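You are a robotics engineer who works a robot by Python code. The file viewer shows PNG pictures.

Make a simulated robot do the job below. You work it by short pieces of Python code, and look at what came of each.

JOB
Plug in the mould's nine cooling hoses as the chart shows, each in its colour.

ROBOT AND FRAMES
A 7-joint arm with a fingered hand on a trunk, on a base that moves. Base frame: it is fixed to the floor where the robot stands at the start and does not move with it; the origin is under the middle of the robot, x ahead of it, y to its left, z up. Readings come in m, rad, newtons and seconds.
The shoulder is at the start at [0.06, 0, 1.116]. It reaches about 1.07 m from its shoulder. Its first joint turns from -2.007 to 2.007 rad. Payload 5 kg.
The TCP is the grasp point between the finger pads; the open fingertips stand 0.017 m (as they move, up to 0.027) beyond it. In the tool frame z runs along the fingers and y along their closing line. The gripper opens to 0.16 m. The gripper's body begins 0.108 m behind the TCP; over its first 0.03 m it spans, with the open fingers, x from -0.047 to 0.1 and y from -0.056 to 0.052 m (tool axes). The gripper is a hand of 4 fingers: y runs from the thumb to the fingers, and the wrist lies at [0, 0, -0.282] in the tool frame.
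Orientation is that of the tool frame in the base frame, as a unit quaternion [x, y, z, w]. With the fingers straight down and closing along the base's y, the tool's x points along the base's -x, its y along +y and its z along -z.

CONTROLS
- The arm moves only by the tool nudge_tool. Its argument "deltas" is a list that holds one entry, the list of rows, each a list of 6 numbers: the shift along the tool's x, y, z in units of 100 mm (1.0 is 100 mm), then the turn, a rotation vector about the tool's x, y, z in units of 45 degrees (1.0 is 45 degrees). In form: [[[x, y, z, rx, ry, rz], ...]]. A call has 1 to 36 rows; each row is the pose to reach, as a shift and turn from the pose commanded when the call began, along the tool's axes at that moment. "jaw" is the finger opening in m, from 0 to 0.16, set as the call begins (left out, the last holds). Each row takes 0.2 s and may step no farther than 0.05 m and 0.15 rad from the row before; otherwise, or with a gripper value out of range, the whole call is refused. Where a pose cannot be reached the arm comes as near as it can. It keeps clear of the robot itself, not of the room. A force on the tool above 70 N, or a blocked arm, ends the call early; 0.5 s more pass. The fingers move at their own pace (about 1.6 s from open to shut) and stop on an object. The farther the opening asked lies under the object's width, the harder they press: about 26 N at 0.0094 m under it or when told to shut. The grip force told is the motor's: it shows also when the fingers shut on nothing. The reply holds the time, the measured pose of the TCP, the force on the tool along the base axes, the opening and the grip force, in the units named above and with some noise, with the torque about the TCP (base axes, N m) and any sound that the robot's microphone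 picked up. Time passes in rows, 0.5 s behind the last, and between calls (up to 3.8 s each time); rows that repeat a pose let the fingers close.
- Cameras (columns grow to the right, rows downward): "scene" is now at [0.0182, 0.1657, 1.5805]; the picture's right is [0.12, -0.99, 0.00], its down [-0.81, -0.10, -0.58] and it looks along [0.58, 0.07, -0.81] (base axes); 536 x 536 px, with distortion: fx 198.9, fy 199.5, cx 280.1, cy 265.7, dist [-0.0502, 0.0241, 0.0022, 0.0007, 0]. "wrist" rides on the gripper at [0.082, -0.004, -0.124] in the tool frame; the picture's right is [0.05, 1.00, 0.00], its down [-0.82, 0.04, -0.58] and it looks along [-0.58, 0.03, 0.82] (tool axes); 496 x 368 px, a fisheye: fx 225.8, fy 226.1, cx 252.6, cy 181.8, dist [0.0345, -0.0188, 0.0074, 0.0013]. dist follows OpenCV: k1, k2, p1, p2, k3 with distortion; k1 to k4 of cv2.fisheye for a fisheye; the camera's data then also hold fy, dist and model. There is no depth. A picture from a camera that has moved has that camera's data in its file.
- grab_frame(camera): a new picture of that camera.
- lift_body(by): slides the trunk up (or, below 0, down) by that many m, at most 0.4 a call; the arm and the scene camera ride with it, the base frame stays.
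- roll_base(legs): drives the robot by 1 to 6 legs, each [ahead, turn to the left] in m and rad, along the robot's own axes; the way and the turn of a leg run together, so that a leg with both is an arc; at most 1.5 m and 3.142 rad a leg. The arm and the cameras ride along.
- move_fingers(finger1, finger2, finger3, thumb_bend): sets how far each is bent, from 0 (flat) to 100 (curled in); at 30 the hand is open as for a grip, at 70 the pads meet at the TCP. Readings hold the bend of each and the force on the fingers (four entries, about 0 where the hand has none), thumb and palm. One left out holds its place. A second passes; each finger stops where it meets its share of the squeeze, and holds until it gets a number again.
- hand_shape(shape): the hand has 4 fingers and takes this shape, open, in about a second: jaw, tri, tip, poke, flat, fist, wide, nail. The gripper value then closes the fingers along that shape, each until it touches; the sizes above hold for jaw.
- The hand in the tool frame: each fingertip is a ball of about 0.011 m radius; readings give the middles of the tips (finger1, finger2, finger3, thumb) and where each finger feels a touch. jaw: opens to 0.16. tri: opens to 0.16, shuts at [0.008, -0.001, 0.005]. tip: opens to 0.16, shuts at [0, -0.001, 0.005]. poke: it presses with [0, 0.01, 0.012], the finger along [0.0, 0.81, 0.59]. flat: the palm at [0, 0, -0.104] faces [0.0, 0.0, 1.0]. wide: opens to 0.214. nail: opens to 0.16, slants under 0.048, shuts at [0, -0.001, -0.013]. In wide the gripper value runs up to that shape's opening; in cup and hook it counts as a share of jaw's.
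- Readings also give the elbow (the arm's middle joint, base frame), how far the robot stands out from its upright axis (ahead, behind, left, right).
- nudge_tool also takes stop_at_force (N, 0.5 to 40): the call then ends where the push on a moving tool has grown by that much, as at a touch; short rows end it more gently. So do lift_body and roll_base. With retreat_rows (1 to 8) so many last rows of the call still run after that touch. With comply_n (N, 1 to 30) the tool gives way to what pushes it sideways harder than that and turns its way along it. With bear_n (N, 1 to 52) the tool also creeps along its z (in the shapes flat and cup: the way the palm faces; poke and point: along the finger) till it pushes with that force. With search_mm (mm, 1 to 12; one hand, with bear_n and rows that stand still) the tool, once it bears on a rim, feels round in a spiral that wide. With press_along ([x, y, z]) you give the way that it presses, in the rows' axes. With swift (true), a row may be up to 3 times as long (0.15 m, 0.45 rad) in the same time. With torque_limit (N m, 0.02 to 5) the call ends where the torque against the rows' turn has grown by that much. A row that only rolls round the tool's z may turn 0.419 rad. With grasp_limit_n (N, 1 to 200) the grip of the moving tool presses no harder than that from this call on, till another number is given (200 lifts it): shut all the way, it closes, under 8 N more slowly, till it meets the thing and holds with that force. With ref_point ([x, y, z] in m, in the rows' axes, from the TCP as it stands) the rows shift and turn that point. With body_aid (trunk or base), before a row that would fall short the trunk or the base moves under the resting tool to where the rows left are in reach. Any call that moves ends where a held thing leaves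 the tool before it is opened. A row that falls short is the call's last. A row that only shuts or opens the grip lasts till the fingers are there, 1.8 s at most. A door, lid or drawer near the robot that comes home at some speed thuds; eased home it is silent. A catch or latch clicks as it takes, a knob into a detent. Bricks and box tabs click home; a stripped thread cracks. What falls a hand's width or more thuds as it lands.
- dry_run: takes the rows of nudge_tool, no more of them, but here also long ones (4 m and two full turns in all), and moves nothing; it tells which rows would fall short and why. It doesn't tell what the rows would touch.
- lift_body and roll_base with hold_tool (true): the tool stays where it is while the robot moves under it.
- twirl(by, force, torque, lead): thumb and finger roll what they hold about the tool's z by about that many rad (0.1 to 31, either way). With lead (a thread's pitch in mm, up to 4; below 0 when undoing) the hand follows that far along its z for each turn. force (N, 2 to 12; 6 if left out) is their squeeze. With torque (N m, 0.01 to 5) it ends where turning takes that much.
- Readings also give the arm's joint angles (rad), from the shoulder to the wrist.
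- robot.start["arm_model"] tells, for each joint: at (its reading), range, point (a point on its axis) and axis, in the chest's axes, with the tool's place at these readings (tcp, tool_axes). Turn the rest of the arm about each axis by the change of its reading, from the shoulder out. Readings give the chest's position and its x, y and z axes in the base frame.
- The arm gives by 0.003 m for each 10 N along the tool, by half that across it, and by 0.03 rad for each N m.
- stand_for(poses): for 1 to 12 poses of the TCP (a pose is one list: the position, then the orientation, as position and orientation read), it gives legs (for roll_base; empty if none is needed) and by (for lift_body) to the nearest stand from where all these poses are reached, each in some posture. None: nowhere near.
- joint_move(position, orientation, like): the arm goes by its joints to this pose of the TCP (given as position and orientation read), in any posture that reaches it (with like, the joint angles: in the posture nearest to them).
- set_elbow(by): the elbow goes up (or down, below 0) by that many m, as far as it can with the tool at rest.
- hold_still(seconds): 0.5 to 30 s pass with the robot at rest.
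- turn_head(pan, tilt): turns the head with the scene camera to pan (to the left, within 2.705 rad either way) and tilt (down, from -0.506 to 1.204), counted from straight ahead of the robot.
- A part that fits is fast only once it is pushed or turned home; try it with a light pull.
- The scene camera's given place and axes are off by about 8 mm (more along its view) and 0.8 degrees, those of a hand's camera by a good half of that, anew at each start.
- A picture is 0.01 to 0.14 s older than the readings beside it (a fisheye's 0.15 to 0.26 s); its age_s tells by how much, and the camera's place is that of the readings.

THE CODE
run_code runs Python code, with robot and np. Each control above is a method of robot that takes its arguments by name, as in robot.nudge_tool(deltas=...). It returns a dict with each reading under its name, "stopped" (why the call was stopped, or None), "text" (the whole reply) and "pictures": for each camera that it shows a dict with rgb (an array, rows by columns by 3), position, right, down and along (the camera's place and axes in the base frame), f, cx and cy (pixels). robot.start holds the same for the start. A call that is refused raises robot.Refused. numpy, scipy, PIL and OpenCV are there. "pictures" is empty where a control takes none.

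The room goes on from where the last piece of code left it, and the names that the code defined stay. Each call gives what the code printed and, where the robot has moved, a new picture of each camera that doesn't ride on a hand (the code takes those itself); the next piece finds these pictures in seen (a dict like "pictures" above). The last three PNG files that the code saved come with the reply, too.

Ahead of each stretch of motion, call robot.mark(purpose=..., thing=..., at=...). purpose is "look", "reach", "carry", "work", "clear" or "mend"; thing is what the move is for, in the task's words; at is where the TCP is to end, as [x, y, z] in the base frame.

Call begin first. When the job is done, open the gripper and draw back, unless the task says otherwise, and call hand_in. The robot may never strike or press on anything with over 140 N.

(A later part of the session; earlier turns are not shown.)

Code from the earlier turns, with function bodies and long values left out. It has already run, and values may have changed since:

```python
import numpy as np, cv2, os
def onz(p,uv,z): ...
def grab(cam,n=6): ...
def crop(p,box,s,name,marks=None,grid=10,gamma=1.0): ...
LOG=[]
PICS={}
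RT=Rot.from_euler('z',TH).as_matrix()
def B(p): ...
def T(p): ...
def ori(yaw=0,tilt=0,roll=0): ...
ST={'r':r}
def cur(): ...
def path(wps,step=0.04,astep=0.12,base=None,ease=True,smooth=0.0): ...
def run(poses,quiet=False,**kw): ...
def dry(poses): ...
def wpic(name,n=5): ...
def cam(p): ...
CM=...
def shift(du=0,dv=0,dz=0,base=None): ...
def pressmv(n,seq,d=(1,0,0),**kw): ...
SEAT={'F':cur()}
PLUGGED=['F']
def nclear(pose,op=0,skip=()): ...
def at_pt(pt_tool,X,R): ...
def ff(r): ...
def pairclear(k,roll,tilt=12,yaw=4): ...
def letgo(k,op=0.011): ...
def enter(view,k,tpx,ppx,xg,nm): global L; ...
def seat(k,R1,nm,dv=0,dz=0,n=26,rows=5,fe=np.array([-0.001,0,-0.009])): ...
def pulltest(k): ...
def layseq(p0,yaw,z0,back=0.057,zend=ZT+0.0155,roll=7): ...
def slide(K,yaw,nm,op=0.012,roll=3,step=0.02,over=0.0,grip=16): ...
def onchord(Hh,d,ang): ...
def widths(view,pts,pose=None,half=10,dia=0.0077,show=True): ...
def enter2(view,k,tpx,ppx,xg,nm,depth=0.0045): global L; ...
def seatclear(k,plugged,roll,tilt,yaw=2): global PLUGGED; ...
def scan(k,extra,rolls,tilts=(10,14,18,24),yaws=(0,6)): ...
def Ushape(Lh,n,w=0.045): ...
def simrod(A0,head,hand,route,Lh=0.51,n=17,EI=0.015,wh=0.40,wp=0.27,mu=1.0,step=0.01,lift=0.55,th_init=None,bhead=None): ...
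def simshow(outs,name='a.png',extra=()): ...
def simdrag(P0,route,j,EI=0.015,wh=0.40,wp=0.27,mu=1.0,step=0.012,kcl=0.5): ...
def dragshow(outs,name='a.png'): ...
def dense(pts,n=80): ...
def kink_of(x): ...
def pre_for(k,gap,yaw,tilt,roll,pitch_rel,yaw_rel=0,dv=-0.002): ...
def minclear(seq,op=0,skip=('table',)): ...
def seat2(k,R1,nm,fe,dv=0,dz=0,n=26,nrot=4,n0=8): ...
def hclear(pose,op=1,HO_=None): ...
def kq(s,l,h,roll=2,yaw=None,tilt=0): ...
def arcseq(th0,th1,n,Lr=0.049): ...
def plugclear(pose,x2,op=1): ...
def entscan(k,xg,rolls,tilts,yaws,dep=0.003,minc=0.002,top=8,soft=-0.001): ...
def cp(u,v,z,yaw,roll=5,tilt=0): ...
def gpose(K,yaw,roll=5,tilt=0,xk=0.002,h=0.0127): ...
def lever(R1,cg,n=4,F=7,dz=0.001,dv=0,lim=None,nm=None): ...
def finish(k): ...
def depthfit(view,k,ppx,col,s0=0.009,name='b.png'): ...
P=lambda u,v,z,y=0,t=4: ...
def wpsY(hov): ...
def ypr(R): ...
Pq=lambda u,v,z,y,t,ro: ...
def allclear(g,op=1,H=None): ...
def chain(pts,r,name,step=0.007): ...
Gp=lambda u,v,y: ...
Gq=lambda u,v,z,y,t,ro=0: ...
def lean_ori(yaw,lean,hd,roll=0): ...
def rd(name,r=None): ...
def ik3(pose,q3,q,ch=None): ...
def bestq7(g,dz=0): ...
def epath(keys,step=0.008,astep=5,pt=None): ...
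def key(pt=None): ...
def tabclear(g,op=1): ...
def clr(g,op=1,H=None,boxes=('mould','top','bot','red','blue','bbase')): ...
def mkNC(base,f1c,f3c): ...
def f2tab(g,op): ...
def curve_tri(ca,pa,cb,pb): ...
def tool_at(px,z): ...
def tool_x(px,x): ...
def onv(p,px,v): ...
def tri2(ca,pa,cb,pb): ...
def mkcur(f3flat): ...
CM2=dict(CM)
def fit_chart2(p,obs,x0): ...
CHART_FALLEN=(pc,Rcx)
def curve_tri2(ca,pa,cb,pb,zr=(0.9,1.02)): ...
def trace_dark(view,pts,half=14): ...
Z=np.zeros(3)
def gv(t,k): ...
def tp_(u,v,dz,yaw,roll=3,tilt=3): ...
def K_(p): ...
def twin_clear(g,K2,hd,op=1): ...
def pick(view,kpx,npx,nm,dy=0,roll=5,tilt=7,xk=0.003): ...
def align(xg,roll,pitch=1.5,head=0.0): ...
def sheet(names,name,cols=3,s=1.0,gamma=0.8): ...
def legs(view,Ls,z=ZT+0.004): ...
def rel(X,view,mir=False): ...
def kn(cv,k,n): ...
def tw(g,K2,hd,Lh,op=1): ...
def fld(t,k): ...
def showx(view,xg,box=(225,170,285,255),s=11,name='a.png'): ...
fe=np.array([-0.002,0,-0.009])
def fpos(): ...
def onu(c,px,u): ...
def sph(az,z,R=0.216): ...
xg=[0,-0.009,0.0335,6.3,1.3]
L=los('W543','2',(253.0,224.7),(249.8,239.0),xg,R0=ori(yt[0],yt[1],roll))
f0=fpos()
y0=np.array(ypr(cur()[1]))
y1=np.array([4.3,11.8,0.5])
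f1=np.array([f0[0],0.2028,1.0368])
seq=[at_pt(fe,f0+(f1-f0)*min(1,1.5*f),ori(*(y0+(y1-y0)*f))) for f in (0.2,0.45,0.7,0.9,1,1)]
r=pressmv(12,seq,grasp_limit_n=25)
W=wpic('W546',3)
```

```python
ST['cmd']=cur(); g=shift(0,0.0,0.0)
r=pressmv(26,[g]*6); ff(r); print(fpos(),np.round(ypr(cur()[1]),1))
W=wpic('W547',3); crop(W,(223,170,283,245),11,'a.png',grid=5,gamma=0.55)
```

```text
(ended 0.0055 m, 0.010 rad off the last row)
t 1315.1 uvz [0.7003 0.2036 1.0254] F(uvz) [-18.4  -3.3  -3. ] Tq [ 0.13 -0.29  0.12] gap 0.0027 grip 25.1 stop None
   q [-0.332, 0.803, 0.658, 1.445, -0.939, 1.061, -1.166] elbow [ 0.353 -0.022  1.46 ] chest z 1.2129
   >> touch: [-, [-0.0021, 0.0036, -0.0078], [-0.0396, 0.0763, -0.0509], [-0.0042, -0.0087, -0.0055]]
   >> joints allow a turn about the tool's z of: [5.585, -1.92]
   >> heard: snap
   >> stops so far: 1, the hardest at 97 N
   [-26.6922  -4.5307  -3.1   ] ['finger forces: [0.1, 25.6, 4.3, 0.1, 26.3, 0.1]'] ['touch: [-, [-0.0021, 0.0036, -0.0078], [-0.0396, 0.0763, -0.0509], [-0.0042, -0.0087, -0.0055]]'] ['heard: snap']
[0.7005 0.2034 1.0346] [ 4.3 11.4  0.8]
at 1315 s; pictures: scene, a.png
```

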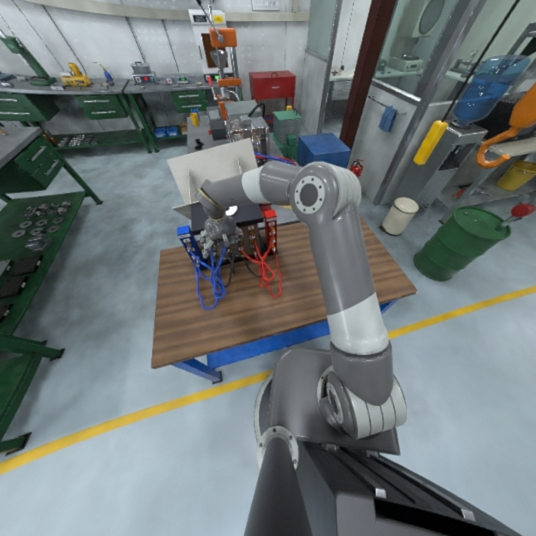

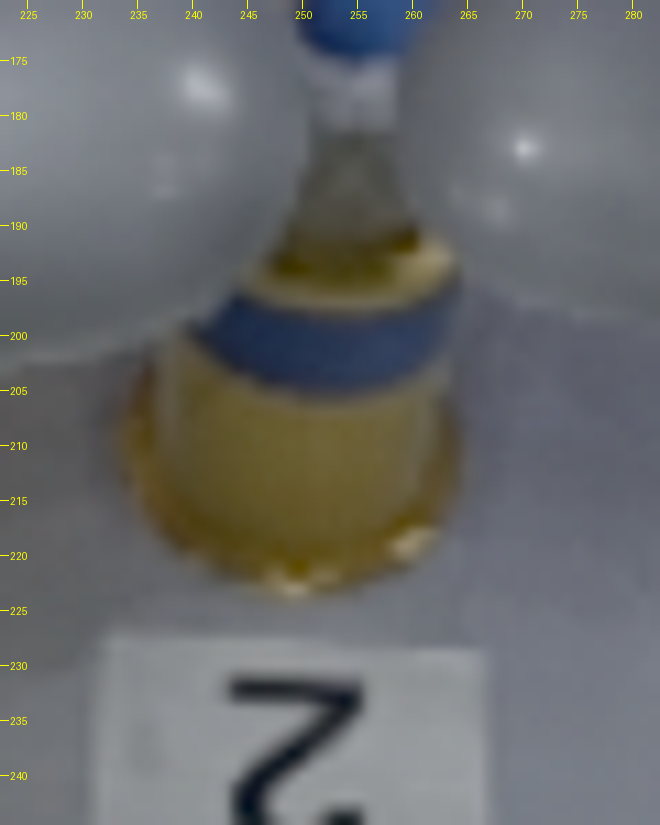

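```python
ok=finish('2')
if ok:
    ST['cmd']=cur()
    r=run([shift(-0.002,0,0),shift(-0.005,0,0.002)],jaw=0.016,grasp_limit_n=18); ff(r)
W=wpic('W548',3); crop(W,(0,0,496,368),2,'b.png',grid=20,gamma=0.8)
```

```text
[3.3536 2.2701 1.    ] ['finger forces: [0.0, 7.9, 0.5, 0.0, 8.8, 0.0]'] ['touch: [-, [0.0007, 0.0042, -0.0091], [-0.0413, 0.076, -0.0514], [-0.0023, -0.0064, -0.007]]'] []
pull 3.4 N, hand moved [-0.0011 -0.0017  0.0002]
t 1317.3 uvz [0.6817 0.2018 1.0243] F(uvz) [ 0.4  1.  -0.5] Tq [-0.    0.02  0.  ] gap 0.0024 grip 2.2 stop None
   q [-0.316, 0.754, 0.663, 1.532, -0.93, 1.014, -1.115] elbow [ 0.344 -0.025  1.472] chest z 1.2115
   >> joints allow a turn about the tool's z of: [5.76, -1.92]
   >> stops so far: 1, the hardest at 97 N
   [ 0.4298  1.0126 -0.5   ] ['finger forces: [0.1, 0.1, 0.1, 0.0, 0.0, 0.0]'] [] []
t 1318.4 uvz [0.6777 0.201  1.026 ] F(uvz) [ 0.1 -0.1  0.1] Tq [-0.02  0.01  0.01] gap 0.017 grip 0.1 stop None
   q [-0.312, 0.742, 0.667, 1.552, -0.927, 1.009, -1.108] elbow [ 0.342 -0.025  1.479] chest z 1.2116
   >> joints allow a turn about the tool's z of: [5.76, -1.92]
   >> stops so far: 1, the hardest at 97 N
   [ 0.053  -0.1311  0.1   ] ['finger forces: [0.0, 0.0, 0.0, 0.1, 0.1, 0.0]'] [] []
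at 1318 s; pictures: scene, b.png
```

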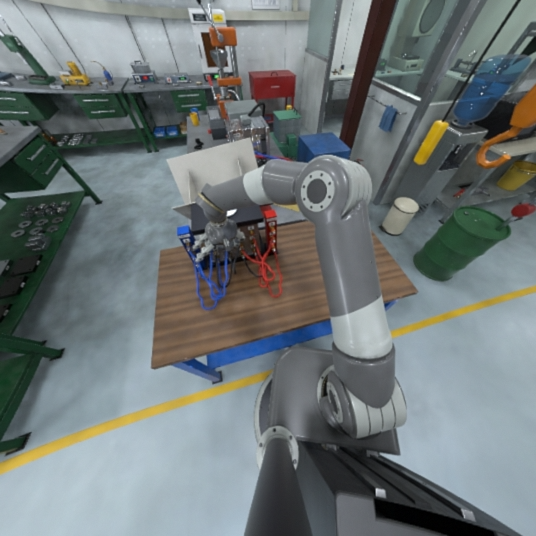

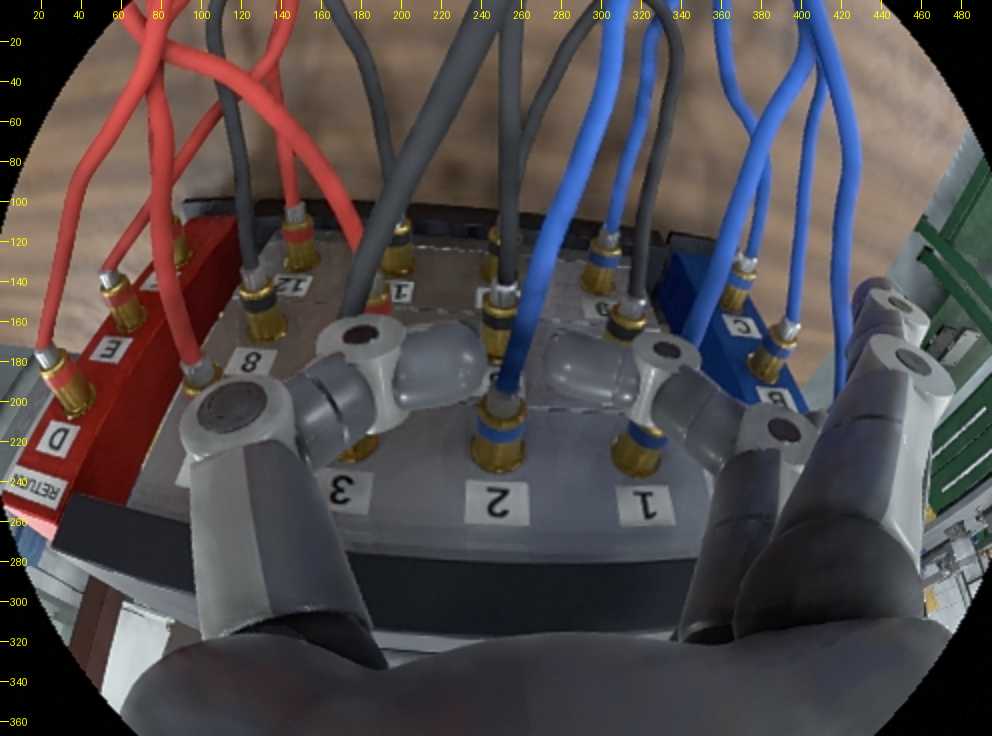

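```python
print(PLUGGED,len(PLUGGED)); print(CM); print(CM2); print(CHART_FALLEN)
sheet(['W402','W403','W436','W502','W366','W371'],'a.png')
crop(PICS['S500'],(155,125,300,240),7,'b.png',grid=10,gamma=0.9)
```

```text
['F', '12', '11', '8', '9', '10', '5', 'E', '4', '7', 'D', '6', '3', 'C', '1', 'B', 'A', '2'] 18
{'TL': [0, 0.212, 0], 'TR': [0, -0.212, 0], 'BL': [-0.152, 0.212, -0.263], 'BR': [-0.152, -0.212, -0.263], 'FL': [0.042, 0.212, -0.265], 'FR': [0.042, -0.212, -0.265]}
{'TL': [0, 0.212, 0], 'TR': [0, -0.212, 0], 'BL': [-0.152, 0.212, -0.263], 'BR': [-0.152, -0.212, -0.263], 'FL': [0.042, 0.212, -0.265], 'FR': [0.042, -0.212, -0.265], 'RTR': [-0.028, -0.126, -0.056], 'RTL': [-0.028, 0.128, -0.056]}
(array([0.9872, 0.6296, 1.2291]), array([[-0.55  ,  0.292 ,  0.7825],
       [-0.0229, -0.9418,  0.3353],
       [ 0.8349,  0.1665,  0.5247]]))
at 1318 s; pictures: a.png, b.png
```

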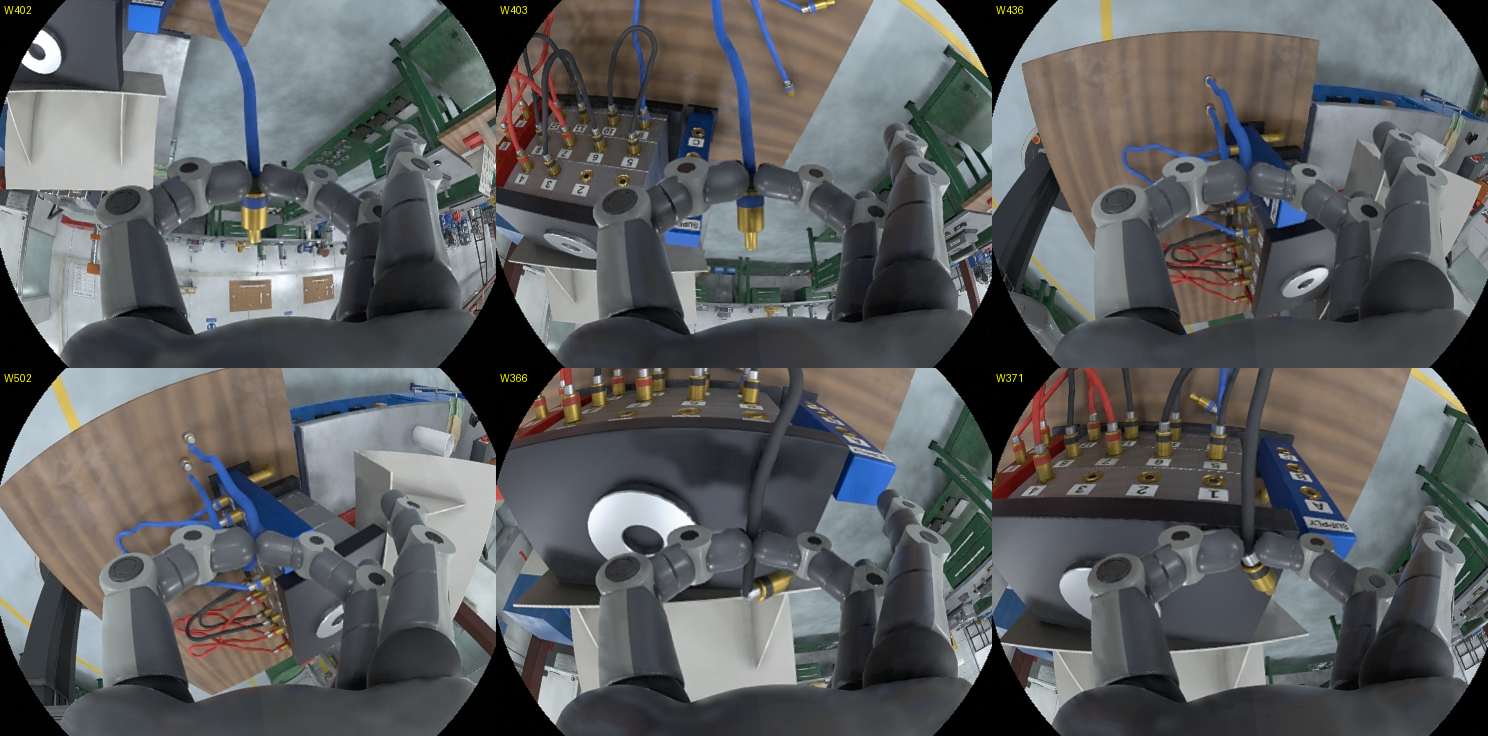

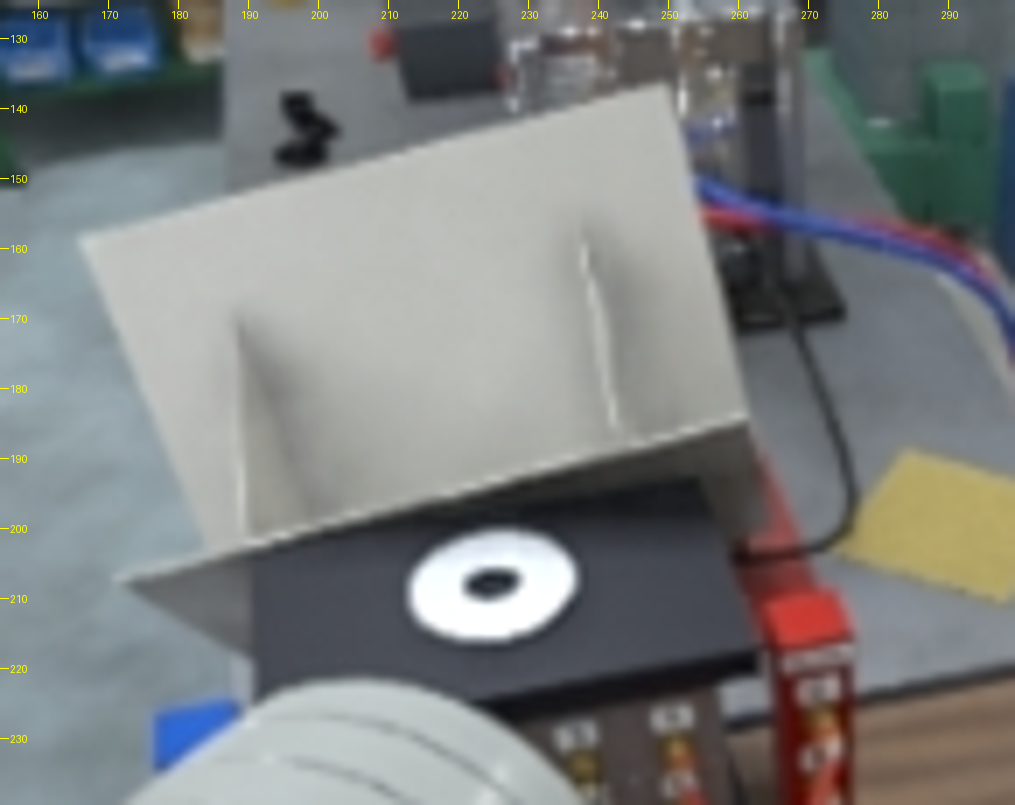

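```python
from scipy.spatial.transform import Rotation as Rot
n=0
for i,t in enumerate(LOG):
    if fld(t,'position') is None: continue
    p=T(np.array(eval(fld(t,'position'))))
    if p[2]>1.07 and fld(t,'shape')!='nail':
        R=Rot.from_quat(eval(fld(t,'orientation'))).as_matrix()
        print(i,fld(t,'time'),p.round(3),np.round(ypr(R)),fld(t,'shape'),fld(t,'bend'),'gap',fld(t,'finger_gap'),'F',(RT.T@np.array(eval(fld(t,'force')))).round(1),'Tq',(RT.T@np.array(eval(fld(t,'wrist_torque')))).round(2),fld(t,'finger forces'),fld(t,'touch')); n+=1
print(n)
for k,p in PICS.items():
    if isinstance(p,dict) and 'tool' in p and T(p['tool'][0])[2]>1.09: print(k,end=' ')
```

```text
0 15.8 [ 0.599 -0.241  1.1  ] [-0. -0. -0.] fingers [0.0, 57.0, 100.0, 57.0] gap 0.1542 F [-0.9  1.   0.5] Tq [ 0.    0.   -0.01] [0.1, 0.1, 0.1, 0.1, 0.1, 0.0] None
1 18.5 [0.63  0.122 1.202] [-0.  8. -0.] fingers [0.0, 57.0, 100.0, 57.0] gap 0.1542 F [-0.2  0.6 -0.3] Tq [-0.02  0.01  0.  ] [0.0, 0.1, 0.0, 0.0, 0.0, 0.1] None
2 19.9 [0.591 0.129 1.106] [-18.   0.   0.] fingers [0.0, 57.0, 100.0, 57.0] gap 0.1542 F [-0.6 -0.4  0.2] Tq [-0.01  0.01  0.02] [0.0, 0.1, 0.0, 0.1, 0.0, 0.1] None
3 22.0 [0.553 0.129 1.106] [-18.   0.   0.] fingers [0.0, 57.0, 100.0, 57.0] gap 0.1539 F [ 0.1 -0.2 -0.6] Tq [-0.02  0.02  0.03] [0.0, 0.0, 0.0, 0.1, 0.3, 0.1] [-, -, -, [0.0117, -0.0458, -0.0083]]
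4 25.7 [0.523 0.12  1.104] [-97.  -0. -30.] fingers [0.0, 57.0, 100.0, 57.0] gap 0.154 F [0.5 0.7 0.4] Tq [0.04 0.02 0.  ] [0.0, 0.1, 0.1, 0.0, 0.0, 0.0] None
5 26.9 [0.522 0.12  1.104] [-97.  -0. -30.] fingers [0.0, 70.0, 100.0, 79.0] gap 0.1212 F [-0.7 -0.6  0.4] Tq [-0.02 -0.04  0.01] [0.0, 14.0, 0.0, 0.0, 15.2, 0.0] [-, [0.0005, 0.007, 0.0013], -, [-0.0002, 0.0038, 0.0]]
6 28.8 [0.501 0.126 1.251] [-94.  -0. -24.] fingers [0.0, 69.0, 100.0, 81.0] gap 0.119 F [-0.1  0.1 -3.7] Tq [-0.01 -0.07  0.03] [0.1, 15.8, 0.0, 0.1, 14.9, 0.0] [-, [0.0003, 0.0101, 0.0023], -, [-0.0006, 0.0072, -0.0008]]
7 36.9 [0.777 0.175 1.401] [ 90.   0. -36.] fingers [0.0, 68.0, 100.0, 81.0] gap 0.1186 F [ 0.2 -0.6 -2.6] Tq [-0.    0.12  0.  ] [0.0, 17.1, 0.1, 0.0, 15.9, 0.0] [-, [0.0002, 0.0112, 0.0024], -, [-0.0001, 0.0074, -0.0024]]
8 38.7 [0.776 0.172 1.378] [ 90.  -0. -39.] fingers [0.0, 68.0, 100.0, 81.0] gap 0.1185 F [-1.5 -0.1  0.2] Tq [ 0.06  0.05 -0.05] [0.1, 16.9, 0.0, 0.0, 16.1, 0.0] [-, [0.0004, 0.0112, 0.002], -, [0.0003, 0.0059, -0.002]]
9 39.8 [0.775 0.172 1.379] [ 90.   0. -38.] fingers [0.0, 61.0, 100.0, 62.0] gap 0.1448 F [-0.7 -0.4 -0.1] Tq [ 0.01 -0.01  0.02] [0.0, 0.0, 0.0, 0.1, 0.0, 0.0] None
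10 43.9 [ 0.5   -0.051  1.322] [60. 25. -5.] fingers [0.0, 61.0, 100.0, 62.0] gap 0.1445 F [-0.3 -0.7  0. ] Tq [ 0.03 -0.    0.01] [0.1, 0.0, 0.1, 0.1, 0.0, 0.1] None
379 827.3 [0.772 0.2   1.154] [22. 17.  0.] fingers [100.0, 69.0, 100.0, 65.0] gap 0.0381 F [-1.7  0.7  3. ] Tq [0.06 0.03 0.01] [0.0, 12.4, 0.1, 0.1, 11.1, 0.0] [-, [-0.0011, 0.0159, -0.0016], -, [-0.0012, -0.0017, -0.0014]]
380 829.8 [0.757 0.194 1.131] [ 6. 30. -0.] fingers [100.0, 69.0, 100.0, 65.0] gap 0.0376 F [-1.2  0.5  6. ] Tq [0.01 0.06 0.03] [0.1, 13.2, 0.0, 0.0, 12.4, 0.0] [-, [0.0019, 0.0162, -0.0028], -, [0.001, -0.0011, -0.0026]]
382 837.7 [0.752 0.162 1.147] [20. 35.  2.] fingers [100.0, 69.0, 100.0, 66.0] gap 0.0377 F [-1.   0.4 -1.4] Tq [-0.   -0.01  0.03] [0.1, 10.7, 0.1, 0.0, 9.9, 0.0] [-, [-0.0025, 0.016, -0.0019], -, [-0.0027, -0.0003, 0.0001]]
383 839.4 [0.754 0.162 1.139] [20. 43.  3.] fingers [100.0, 69.0, 100.0, 65.0] gap 0.038 F [-1.2  0.7  0. ] Tq [ 0.04 -0.07  0.  ] [0.0, 11.2, 0.0, 0.0, 10.4, 0.0] [-, [-0.0027, 0.0159, -0.0029], -, [-0.0024, -0.0007, -0.0018]]
384 840.9 [0.751 0.162 1.134] [20. 44.  3.] fingers [100.0, 68.0, 100.0, 66.0] gap 0.0388 F [-3.   0.4  4.9] Tq [ 0.04 -0.02  0.04] [0.0, 14.3, 0.1, 0.0, 12.6, 0.0] [-, [-0.004, 0.0185, -0.004], -, [-0.0032, 0.0013, -0.0021]]
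385 843.1 [0.727 0.161 1.14 ] [ 4. 46. -0.] fingers [100.0, 68.0, 100.0, 67.0] gap 0.0392 F [ 0.3 -0.  -1.3] Tq [ 0.01 -0.03 -0.02] [0.0, 12.3, 0.0, 0.0, 11.9, 0.0] [-, [-0.0037, 0.0172, -0.0022], -, [-0.0037, 0.0009, -0.0022]]
386 843.9 [0.727 0.162 1.14 ] [ 4. 46. -0.] fingers [100.0, 68.0, 100.0, 67.0] gap 0.0392 F [ 0.1 -0.3 -1.2] Tq [-0.02 -0.04 -0.03] [0.0, 11.4, 0.0, 0.0, 11.1, 0.0] [-, [-0.0042, 0.0173, -0.0026], -, [-0.0031, -0.0004, -0.0009]]
387 846.2 [0.749 0.161 1.134] [ 4. 46. -0.] fingers [100.0, 68.0, 100.0, 67.0] gap 0.0386 F [-1.5  0.6  2.6] Tq [0.02 0.04 0.01] [0.1, 11.7, 0.0, 0.1, 11.8, 0.0] [-, [-0.0028, 0.0169, -0.0019], -, [-0.002, 0.0, 0.0001]]
388 848.3 [0.773 0.163 1.134] [ 4. 46. -0.] fingers [100.0, 68.0, 100.0, 66.0] gap 0.0381 F [-3.2  1.2  4.5] Tq [ 0.04 -0.02  0.01] [0.0, 13.9, 0.1, 0.0, 13.3, 0.0] [-, [-0.0001, 0.0164, -0.0058], -, [-0.0008, 0.0016, -0.0027]]
20
W0 W1 W2 W3 W4 W5 W6 W7 W8 W9 W10 W11 W12 W13 W105 W239 W240 W250 W251 W330 W331 W333 W335 W336 W337 W338 W339 W340 W365 W366 W367 W368 W369 W370 W371 W372 W373 W374 W375 W376 W377 W400 W401 W402 W403 W404 W435 W436 W502 W530 tmpw W533
at 1318 s; pictures: none, as the robot has not moved
```

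```python
S=grab('scene',5); PICS['S548']=S; cs=cam(S)
crop(S,(0,60,280,480),2.4,'a.png',grid=20,gamma=0.8)
for p in [(102,201),(60,352),(27,437),(8,452),(150,152),(157,152),(219,380),(160,250),(152,365)]:
    print(p,T(onz(cs,np.array(p,float),0)).round(2))
for p in [(188,112),(187,146),(186,205),(319,216),(285,150)]:
    print(p,[T(onz(cs,np.array(p,float),z)).round(2) for z in (0.75,0.85)])
print(robot.start['arm_model'])
print(ST['r']['text'])
```

```text
(102, 201) [2.93 1.83 0.  ]
(60, 352) [0.9  1.71 0.  ]
(27, 437) [0.4 1.7 0. ]
(8, 452) [0.36 1.76 0.  ]
(150, 152) [4.25 1.32 0.  ]
(157, 152) [4.21 1.2  0.  ]
(219, 380) [0.35 0.52 0.  ]
(160, 250) [1.79 1.   0.  ]
(152, 365) [0.59 1.01 0.  ]
(188, 112) [array([3.43, 0.41, 0.75]), array([3.07, 0.39, 0.85])]
(187, 146) [array([2.41, 0.44, 0.75]), array([2.16, 0.41, 0.85])]
(186, 205) [array([1.42, 0.46, 0.75]), array([1.28, 0.43, 0.85])]
(319, 216) [array([ 1.04, -0.43,  0.75]), array([ 0.94, -0.37,  0.85])]
(285, 150) [array([ 2.05, -0.5 ,  0.75]), array([ 1.84, -0.43,  0.85])]
{'at': [0.91682, 0.24312, 0.37647, 1.07058, -0.95609, 2.3349, -3.00999], 'range': [[-1.95477, 1.95477], [-0.31416, 2.70526], [-2.56563, 2.56563], [0.03491, 2.56563], [-2.86234, 2.86234], [-2.86234, 2.86234], [-3.00197, 3.00197]], 'point': [[0.06, 0.0, -0.0999], [0.06, 0.0, 0.0001], [0.077, -0.0221, 0.1127], [0.1499, -0.0934, 0.3667], [0.2407, -0.1566, 0.4385], [0.4567, -0.2966, 0.5104], [0.4567, -0.2966, 0.4404]], 'axis': [[0.0, 0.0, -1.0], [0.7937, 0.6084, 0.0], [0.1465, -0.1911, 0.9706], [0.521, 0.849, 0.0885], [0.8081, -0.524, 0.2691], [0.8588, 0.1133, -0.4997], [0.0006, 0.0, -1.0]], 'slides': [False, False, False, False, False, False, False], 'tcp': [0.4569, -0.2966, 0.2287], 'tool_axes': [[-1.0, 0.0004, -0.0006], [0.0004, 1.0, 0.0], [0.0006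, 0.0, -1.0]]}
time: 1318.4
position: [0.5453, 0.4498, 1.026]
orientation: [-0.233, 0.967, 0.029, 0.097]
force: [0.1, -0.1, 0.1]
wrist_torque: [-0.02, 0.0, 0.01]
finger_gap: 0.017
grasp_force: 0.1
shape: nail
bend: [2.0, 71.0, 1.0, 57.0]
finger forces: [0.0, 0.0, 0.0, 0.1, 0.1, 0.0]
fingertips: [[0.0302, 0.1248, -0.0154], [0.0, 0.0186, -0.0121], [-0.0308, 0.1241, -0.0154], [-0.0001, -0.0207, -0.0136]]
joint angles: [-0.312, 0.742, 0.667, 1.552, -0.927, 1.009, -1.108]
elbow: [0.3246, 0.1106, 1.4788]
joints allow a turn about the tool's z of: [5.76, -1.92]
trunk travel left (down, up): [-0.82, 0.17]
robot x, y, heading: [0.0014, 0.0004, -0.001]
stands out: [0.59, 0.302, 0.591, 0.345]
chest position: [-0.001, -0.0006, 1.2116]
chest axes: [[1.0, 0.0, 0.0], [0.0, 1.0, -0.0002], [0.0, 0.0002, 1.0]]
head pan, tilt: [0.117, 0.953]
stops so far: 1, the hardest at 97 N
at 1318 s; pictures: a.png
```

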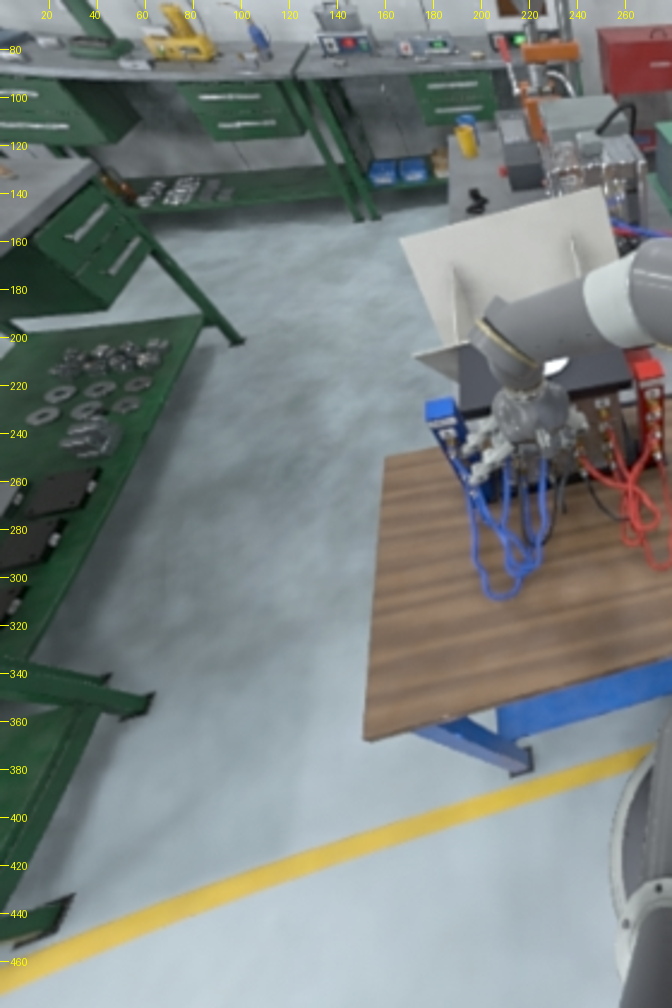

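```python
AM=robot.start['arm_model']; Q0=np.array(AM['at']); AP=np.array(AM['point']); AX=np.array(AM['axis']); AX/=np.linalg.norm(AX,axis=1)[:,None]; RG=np.array(AM['range'])
def fk(q):
    R=np.eye(3); t=np.zeros(3); pts=[]; axs=[]
    for i in range(7):
        pts.append(R@AP[i]+t); axs.append(R@AX[i])
        Ri=Rot.from_rotvec(AX[i]*(q[i]-Q0[i])).as_matrix(); t=t+R@(AP[i]-Ri@AP[i]); R=R@Ri
    p=R@np.array(AM['tcp'])+t; Rt=R@np.array(AM['tool_axes']).T
    J=np.array([np.r_[np.cross(a,p-c),a] for a,c in zip(axs,pts)]).T
    return p,Rt,J,np.array(pts)
qn=np.array(eval(fld(ST['r']['text'],'joint angles'))); ch=np.array(eval(fld(ST['r']['text'],'chest position')))
p,Rt,J,pts=fk(qn); print(p+ch,cur()[0],Rot.from_matrix(Rt.T@cur()[1]).magnitude(),pts[3]+ch)
def ik_track(poses,q,stand,chz,qref=None):
    """poses in base frame; stand=(u,v,heading deg in table frame)"""
    Rb=RT@Rot.from_euler('z',stand[2],degrees=True).as_matrix(); c=B([stand[0],stand[1],chz]); out=[]; q=q.copy()
    for P,R in poses:
        Pd=Rb.T@(P-c); Rd=Rb.T@R
        for it in range(60):
            p,Rt,J,pts=fk(q); e=np.r_[Pd-p,0.3*Rot.from_matrix(Rd@Rt.T).as_rotvec()]; Jw=J*np.r_[1,1,1,.3,.3,.3][:,None]
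            Ji=Jw.T@np.linalg.inv(Jw@Jw.T+1e-4*np.eye(6)); m=np.minimum(q-RG[:,0],RG[:,1]-q)
            z=-0.03*np.sign(q-RG.mean(1))*np.maximum(0,0.5-m)/0.5; z[2]+=0.01*(0.6-q[2])
            dq=Ji@e+(np.eye(7)-Ji@Jw)@z*(it<40); q=np.clip(q+dq*min(1,0.2/max(1e-9,np.abs(dq).max())),RG[:,0],RG[:,1])
        out.append((q.copy(),np.linalg.norm(e),T(Rb@pts[3]+c),T(Rb@pts[5]+c)))
    return out
pc,Rcx=CHART_FALLEN; print(T(pc),(RT.T@Rcx).round(3))
bdir=np.array([-0.5,0,-0.866]); GD=0.085
RG1=np.c_[[0,1,0],[0.866,0,-0.5],bdir]; RG2=RG1@np.diag([-1,-1,1])
def hand_for(pc,Rc,RGx=RG1,d=GD): return (pc+Rc@(bdir*d),Rc@RGx)
Rup=lambda yaw,pitch=0: RT@Rot.from_euler('z',yaw,degrees=True).as_matrix()@Rot.from_euler('y',pitch,degrees=True).as_matrix()
for nm,RGx in (('opt1',RG1),('opt2',RG2)):
    g=hand_for(pc,Rcx,RGx); print(nm,T(g[0]).round(3),np.round(ypr(g[1])),T(g[0]-0.282*g[1][:,2]).round(3))
    g=hand_for(B([0.51,0.12,1.115]),Rup(-5.4),RGx); print('   ',T(g[0]).round(3),np.round(ypr(g[1])),T(g[0]-0.282*g[1][:,2]).round(3))
```

```text
[0.5429 0.4491 1.0263] [0.5453 0.4498 1.026 ] 0.001348901729576849 [0.3221 0.11   1.4758]
[1.1547 0.1938 1.2291] [[-0.515 -0.099  0.851]
 [ 0.194 -0.981  0.003]
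 [ 0.835  0.166  0.525]]
opt1 [1.114 0.185 1.155] [ 79. -11.  27.] [1.249 0.213 1.401]
    [0.468 0.124 1.041] [-95.  -0. -30.] [0.608 0.111 1.286]
opt2 [1.114 0.185 1.155] [-101.   11.  -27.] [1.249 0.213 1.401]
    [0.468 0.124 1.041] [85.  0. 30.] [0.608 0.111 1.286]
at 1318 s; pictures: none, as the robot has not moved
```

```python
def chart_pts(pc,Rc):
    V={k:np.array(v,float) for k,v in CM.items()}; P=[]
    for a,b,c,d in (('TL','TR','BL','BR'),('BL','BR','FL','FR')):
        for s in np.linspace(0,1,9):
            for t in np.linspace(0,1,7): P.append((V[a]*(1-s)+V[b]*s)*(1-t)+(V[c]*(1-s)+V[d]*s)*t)
    return (np.array(P)@Rc.T+pc)@RT
def ckeys(opt):
    G0=T(hand_for(pc,Rcx)[0]); sg=-1 if opt==2 else 1
    Ru=Rup(165); rv=Rot.from_matrix(Ru@Rcx.T).as_rotvec(); half=lambda f: Rot.from_rotvec(rv*f).as_matrix()@Rcx
    y_end=-5.4 if opt==2 else 354.6
    return [(G0,Rcx),(G0+[0,0,0.05],Rcx),([1.07,0.185,1.29],half(0.5)),([0.98,0.18,1.37],Ru),([0.80,0.19,1.38],Rup(165+(y_end-165)*0.33)),([0.62,0.17,1.38],Rup(165+(y_end-165)*0.66)),([0.42,0.125,1.35],Rup(y_end)),([0.395,0.125,1.045],Rup(y_end)),([0.468,0.124,1.041],Rup(y_end))]
def interp(P,step=0.03,astep=0.1):
    return [P[0]]+path(P[1:],step=step,astep=astep,base=P[0],ease=False)
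for opt,RGx in ((2,RG2),(1,RG1)):
  P=[(B(np.array(G,float)),R@RGx) for G,R in ckeys(opt)]; P=[(P[0][0]-0.14*P[0][1][:,2],P[0][1])]+P
  seq=interp(P)
  for stand,chz in (((0.80,0.885,-90),1.37),((0.85,0.885,-90),1.37),((0.82,0.885,-90),1.30)):
    q0=np.array([-0.3,0.8,0.6,1.0,-0.9,1.5,-0.5 if opt==2 else 2.6])
    o_=ik_track([seq[0]]*3+seq,q0,stand,chz)[3:]; Q=np.array([x[0] for x in o_])
    print(opt,stand,chz,'err',np.round(max(x[1] for x in o_),4),[i for i,x in enumerate(o_) if x[1]>0.002],'of',len(seq),'\n  min',Q.min(0).round(2),'max',Q.max(0).round(2),'maxstep',np.abs(np.diff(Q,axis=0)).max().round(2))
```

```text
2 (0.8, 0.885, -90) 1.37 err 0.5222 [0, 1, 3, 4, 5, 6, 7, 8, 9, 10, 11, 12, 13, 14, 15, 16, 17, 18, 19] of 61 
  min [-0.73  0.23 -0.75  0.03 -1.82  0.77 -3.  ] max [0.54 1.74 0.59 1.74 0.27 2.86 1.46] maxstep 1.7
2 (0.85, 0.885, -90) 1.37 err 0.013 [47, 48, 49] of 61 
  min [-0.55  0.27  0.21  0.09 -1.62  0.78 -1.51] max [ 0.64  1.51  0.89  1.72 -0.05  2.24  1.35] maxstep 0.4
2 (0.82, 0.885, -90) 1.3 err 0.4474 [0, 1, 3, 4, 5, 6, 7, 8, 9, 10, 11, 12, 13, 14, 15, 16, 17, 18, 19, 20, 21, 22, 46, 47, 48, 49, 50] of 61 
  min [-0.72  0.2  -0.62  0.03 -1.8   0.97 -3.  ] max [0.53 1.59 0.56 1.6  0.14 2.86 1.35] maxstep 1.68
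1 (0.8, 0.885, -90) 1.37 err 0.8493 [0, 1, 27, 28, 29, 30, 31, 32, 33, 34, 35, 36, 37, 38, 39, 40, 41, 42, 43, 44, 45, 46, 47, 48, 49] of 64 
  min [-0.73  0.66 -2.57  0.04 -2.13  1.27 -3.  ] max [ 0.52  2.1   0.88  1.35 -0.38  2.86  2.06] maxstep 3.05
1 (0.85, 0.885, -90) 1.37 err 0.8478 [27, 28, 29, 30, 31, 32, 33, 34, 35, 36, 37, 38, 39, 40, 41, 42, 43, 44, 45, 46, 47, 48, 49, 50, 51, 52] of 64 
  min [-0.55  0.66 -2.57  0.03 -2.13  1.3  -3.  ] max [ 0.57  2.08  0.89  1.36 -0.39  2.86  2.06] maxstep 3.1
1 (0.82, 0.885, -90) 1.3 err 0.8186 [0, 1, 3, 4, 5, 6, 7, 8, 9, 10, 11, 12, 13, 14, 15, 16, 17, 18, 19, 20, 21, 22, 25, 26, 27, 28, 29, 30, 31, 32, 33, 34, 35, 36, 37, 38, 39, 40, 41, 42, 43, 44, 45, 46, 47, 48, 49, 50, 51, 52, 53] of 64 
  min [-0.72  0.83 -2.57  0.03 -2.17  1.48 -3.  ] max [ 0.52  1.97  0.54  0.83 -0.46  2.86  1.26] maxstep 3.21
at 1318 s; pictures: none, as the robot has not moved
```

```python
g0=hand_for(pc,Rcx,RG2)
app=[(g0[0]+g0[1]@np.array([0.28,0,-0.03]),g0[1]),(g0[0]+g0[1]@np.array([0.05,0,-0.015]),g0[1])]
print(T(app[0][0]))
ck=ckeys(2); ck[6]=([0.43,0.125,1.30],ck[6][1]); ck[7]=([0.41,0.125,1.045],ck[7][1])
P=app+[(B(np.array(G,float)),R@RG2) for G,R in ck]; seq=interp(P)
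for stand,chz in (((0.80,0.885,-90),1.37),((0.81,0.89,-90),1.35),((0.82,0.885,-90),1.32)):
    q0=np.array([-0.55,1.0,0.6,1.0,-1.3,1.8,-1.0])
    o_=ik_track([seq[0]]*3+seq,q0,stand,chz)[3:]; Q=np.array([x[0] for x in o_])
    print(stand,chz,'err',np.round(max(x[1] for x in o_),4),[i for i,x in enumerate(o_) if x[1]>0.002],'of',len(seq),'\n  min',Q.min(0).round(2),'max',Q.max(0).round(2),'maxstep',np.abs(np.diff(Q,axis=0)).max().round(2))
for i in range(0,len(seq),4): print(T(seq[i][0]).round(2),Q[i].round(2),o_[i][2].round(2),o_[i][3].round(2))
```

```text
[1.1561 0.463  1.1346]
(0.8, 0.885, -90) 1.37 err 0.0 [] of 63 
  min [-0.54  0.25  0.4   0.63 -1.6   0.77 -1.39] max [ 0.55  1.38  0.9   1.74 -0.07  2.03  1.46] maxstep 0.18
(0.81, 0.89, -90) 1.35 err 0.0 [] of 63 
  min [-0.51  0.25  0.39  0.44 -1.6   0.83 -1.43] max [ 0.56  1.38  0.88  1.69 -0.09  2.06  1.4 ] maxstep 0.23
(0.82, 0.885, -90) 1.32 err 0.0002 [] of 63 
  min [-0.49  0.22  0.38  0.2  -1.6   0.91 -1.47] max [ 0.58  1.33  0.85  1.68 -0.1   2.08  1.37] maxstep 0.28
[1.16 0.46 1.13] [-0.49  0.72  0.63  1.68 -1.23  1.67 -0.52] [0.97 0.59 1.59] [1.29 0.49 1.38]
[1.14 0.35 1.15] [-0.44  0.82  0.55  1.41 -1.32  1.75 -0.79] [0.97 0.56 1.56] [1.28 0.37 1.39]
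[1.12 0.23 1.16] [-0.43  1.    0.49  0.99 -1.45  1.91 -1.11] [0.98 0.52 1.5 ] [1.26 0.26 1.4 ]
[1.11 0.19 1.22] [-0.37  1.01  0.55  0.81 -1.51  2.01 -1.31] [0.96 0.51 1.5 ] [1.22 0.21 1.47]
[1.07 0.19 1.28] [-0.    0.78  0.78  1.09 -1.11  1.67 -1.18] [0.85 0.53 1.58] [1.08 0.21 1.56]
[1.01 0.18 1.35] [ 0.36  0.63  0.85  1.25 -0.58  1.42 -1.37] [0.76 0.58 1.62] [0.91 0.22 1.61]
[0.94 0.18 1.37] [ 0.53  0.47  0.73  1.41 -0.22  1.26 -1.36] [0.74 0.64 1.65] [0.81 0.25 1.62]
[0.86 0.19 1.38] [ 0.56  0.31  0.6   1.57 -0.1   1.07 -1.06] [0.76 0.69 1.68] [0.78 0.3  1.62]
[0.79 0.19 1.38] [ 0.58  0.23  0.52  1.64 -0.16  0.95 -0.66] [0.77 0.71 1.69] [0.75 0.32 1.62]
[0.72 0.18 1.38] [ 0.57  0.24  0.48  1.62 -0.4   0.92 -0.16] [0.77 0.71 1.69] [0.73 0.32 1.62]
[0.64 0.17 1.38] [ 0.55  0.32  0.45  1.52 -0.69  1.02  0.29] [0.75 0.68 1.68] [0.71 0.29 1.62]
[0.57 0.16 1.36] [ 0.53  0.49  0.44  1.33 -0.98  1.22  0.66] [0.73 0.63 1.65] [0.68 0.24 1.6 ]
[0.49 0.14 1.33] [ 0.5   0.74  0.42  1.   -1.23  1.51  0.85] [0.7  0.56 1.58] [0.63 0.17 1.57]
[0.43 0.13 1.28] [ 0.38  1.21  0.38  0.2  -1.52  1.98  0.65] [0.7  0.47 1.42] [0.57 0.11 1.53]
[0.42 0.12 1.17] [ 0.52  1.17  0.55  0.65 -1.54  1.65  1.07] [0.65 0.49 1.44] [0.56 0.11 1.41]
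[0.41 0.12 1.05] [ 0.54  1.33  0.58  0.66 -1.58  1.49  1.23] [0.64 0.49 1.38] [0.55 0.11 1.29]
at 1318 s; pictures: none, as the robot has not moved
```

```python
ST['cmd']=cur(); k0=key(Z)
keys=[k0,[0.668,0.2,1.055,3,11,0],[0.635,0.19,1.10,0,14,0],[0.60,0.18,1.115,-3,20,0]]
s1=epath(keys,step=0.016,astep=5,pt=Z); d_=dry(s1)['text']; print(len(s1),d_[:60],[clr(g,1)[0][0] for g in s1[:4]])
robot.mark(purpose='clear',thing='plug in port 2',at=[float(x) for x in s1[-1][0]])
r=run(s1); ff(r)
W=wpic('W549',4); crop(W,(0,0,496,368),2.4,'b.png',grid=20,gamma=0.7)
```

```text
10 every row is in reach
fingertips at the last pose, as now be [('plug3', (0.0109, 'th1')), ('plug3', (0.0212, 'th1')), ('top', (0.028, 'f30')), ('top', (0.0341, 'f30'))]
t 1320.8 uvz [0.5995 0.1797 1.1165] F(uvz) [-0.8  0.2  0.2] Tq [-0.03 -0.01  0.  ] gap 0.017 grip 0.0 stop None
   q [-0.234, 0.356, 0.716, 1.894, -0.846, 0.869, -0.857] elbow [ 0.217 -0.025  1.563] chest z 1.2116
   >> joints allow a turn about the tool's z of: [4.189, -2.269]
   >> stops so far: 1, the hardest at 97 N
   [-0.7755  0.2205  0.2   ] ['finger forces: [0.1, 0.0, 0.0, 0.0, 0.0, 0.1]'] [] []
at 1321 s; pictures: scene, b.png
```

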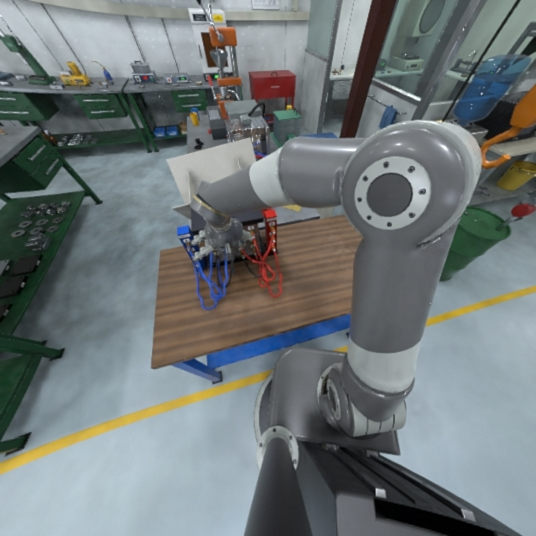

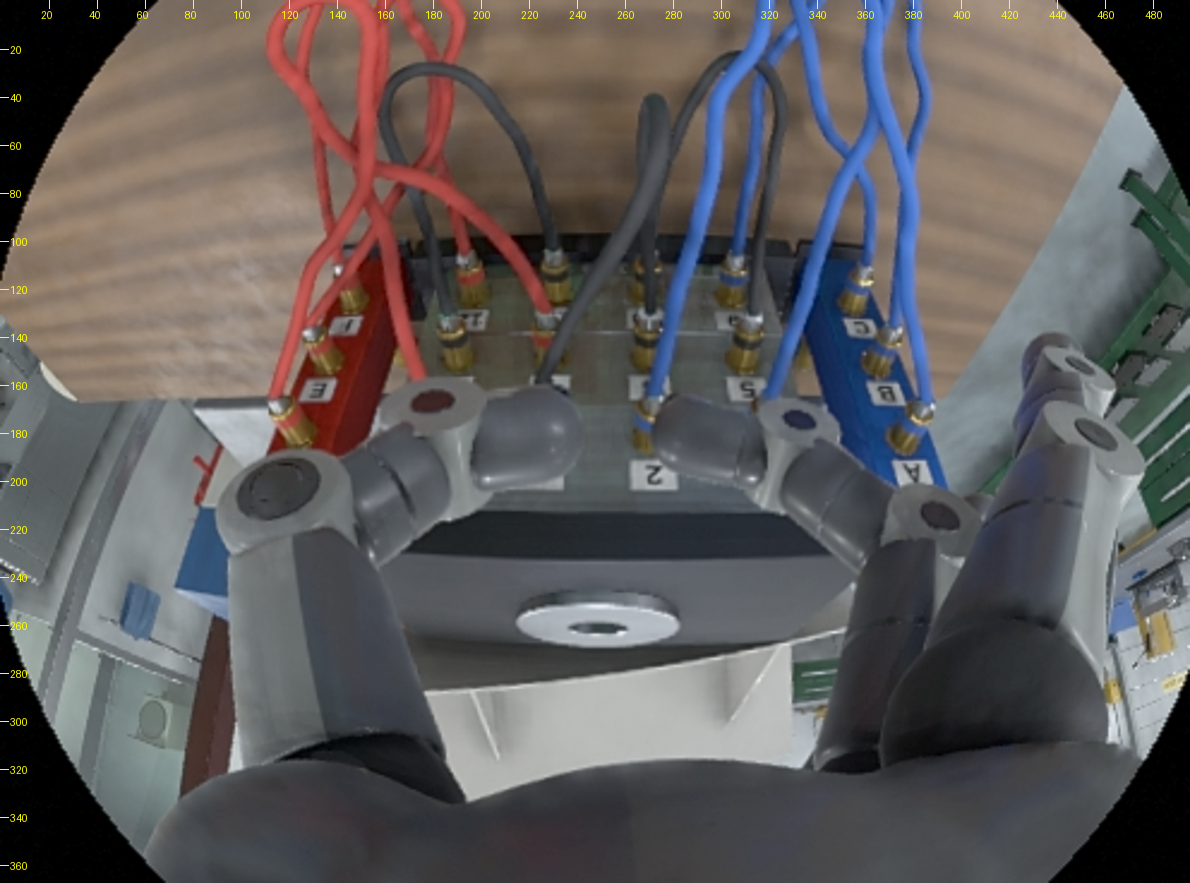

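```python
k0=key(Z); tv=T(np.array([0.42,0.25,1.165]))
keys=[k0,[*tv,-34,8,-20]]
s1=epath(keys,step=0.02,astep=6,pt=Z); d_=dry(s1)['text']; print(len(s1),d_[:60],tv)
if d_.startswith('every'):
    robot.mark(purpose='mend',thing='fallen chart: travel pose for the drive to it',at=[0.42,0.25,1.165])
    r=run(s1); ff(r); print(fld(r['text'],'stands out'))
    W=wpic('W550',4); crop(W,(0,0,496,368),2.4,'b.png',grid=20,gamma=0.7)
    S=grab('scene',5); PICS['S550']=S; crop(S,(140,120,330,340),4.5,'a.png',grid=10,gamma=0.8)
```

```text
10 every row is in reach
fingertips at the last pose, as now be [0.4843 0.066  1.165 ]
t 1323.2 uvz [0.4827 0.0646 1.1653] F(uvz) [-0.6 -0.6  0.9] Tq [-0.   -0.01 -0.02] gap 0.017 grip 0.0 stop None
   q [-0.293, 0.251, 0.585, 1.855, -0.913, 1.6, -0.845] elbow [ 0.182 -0.017  1.579] chest z 1.2116
   >> joints allow a turn about the tool's z of: [3.84, -2.269]
   >> stops so far: 1, the hardest at 97 N
   [-0.5887 -0.6192  0.9   ] ['finger forces: [0.0, 0.1, 0.0, 0.0, 0.0, 0.0]'] [] []
[0.483, 0.302, 0.418, 0.345]
at 1323 s; pictures: scene, b.png, a.png
```

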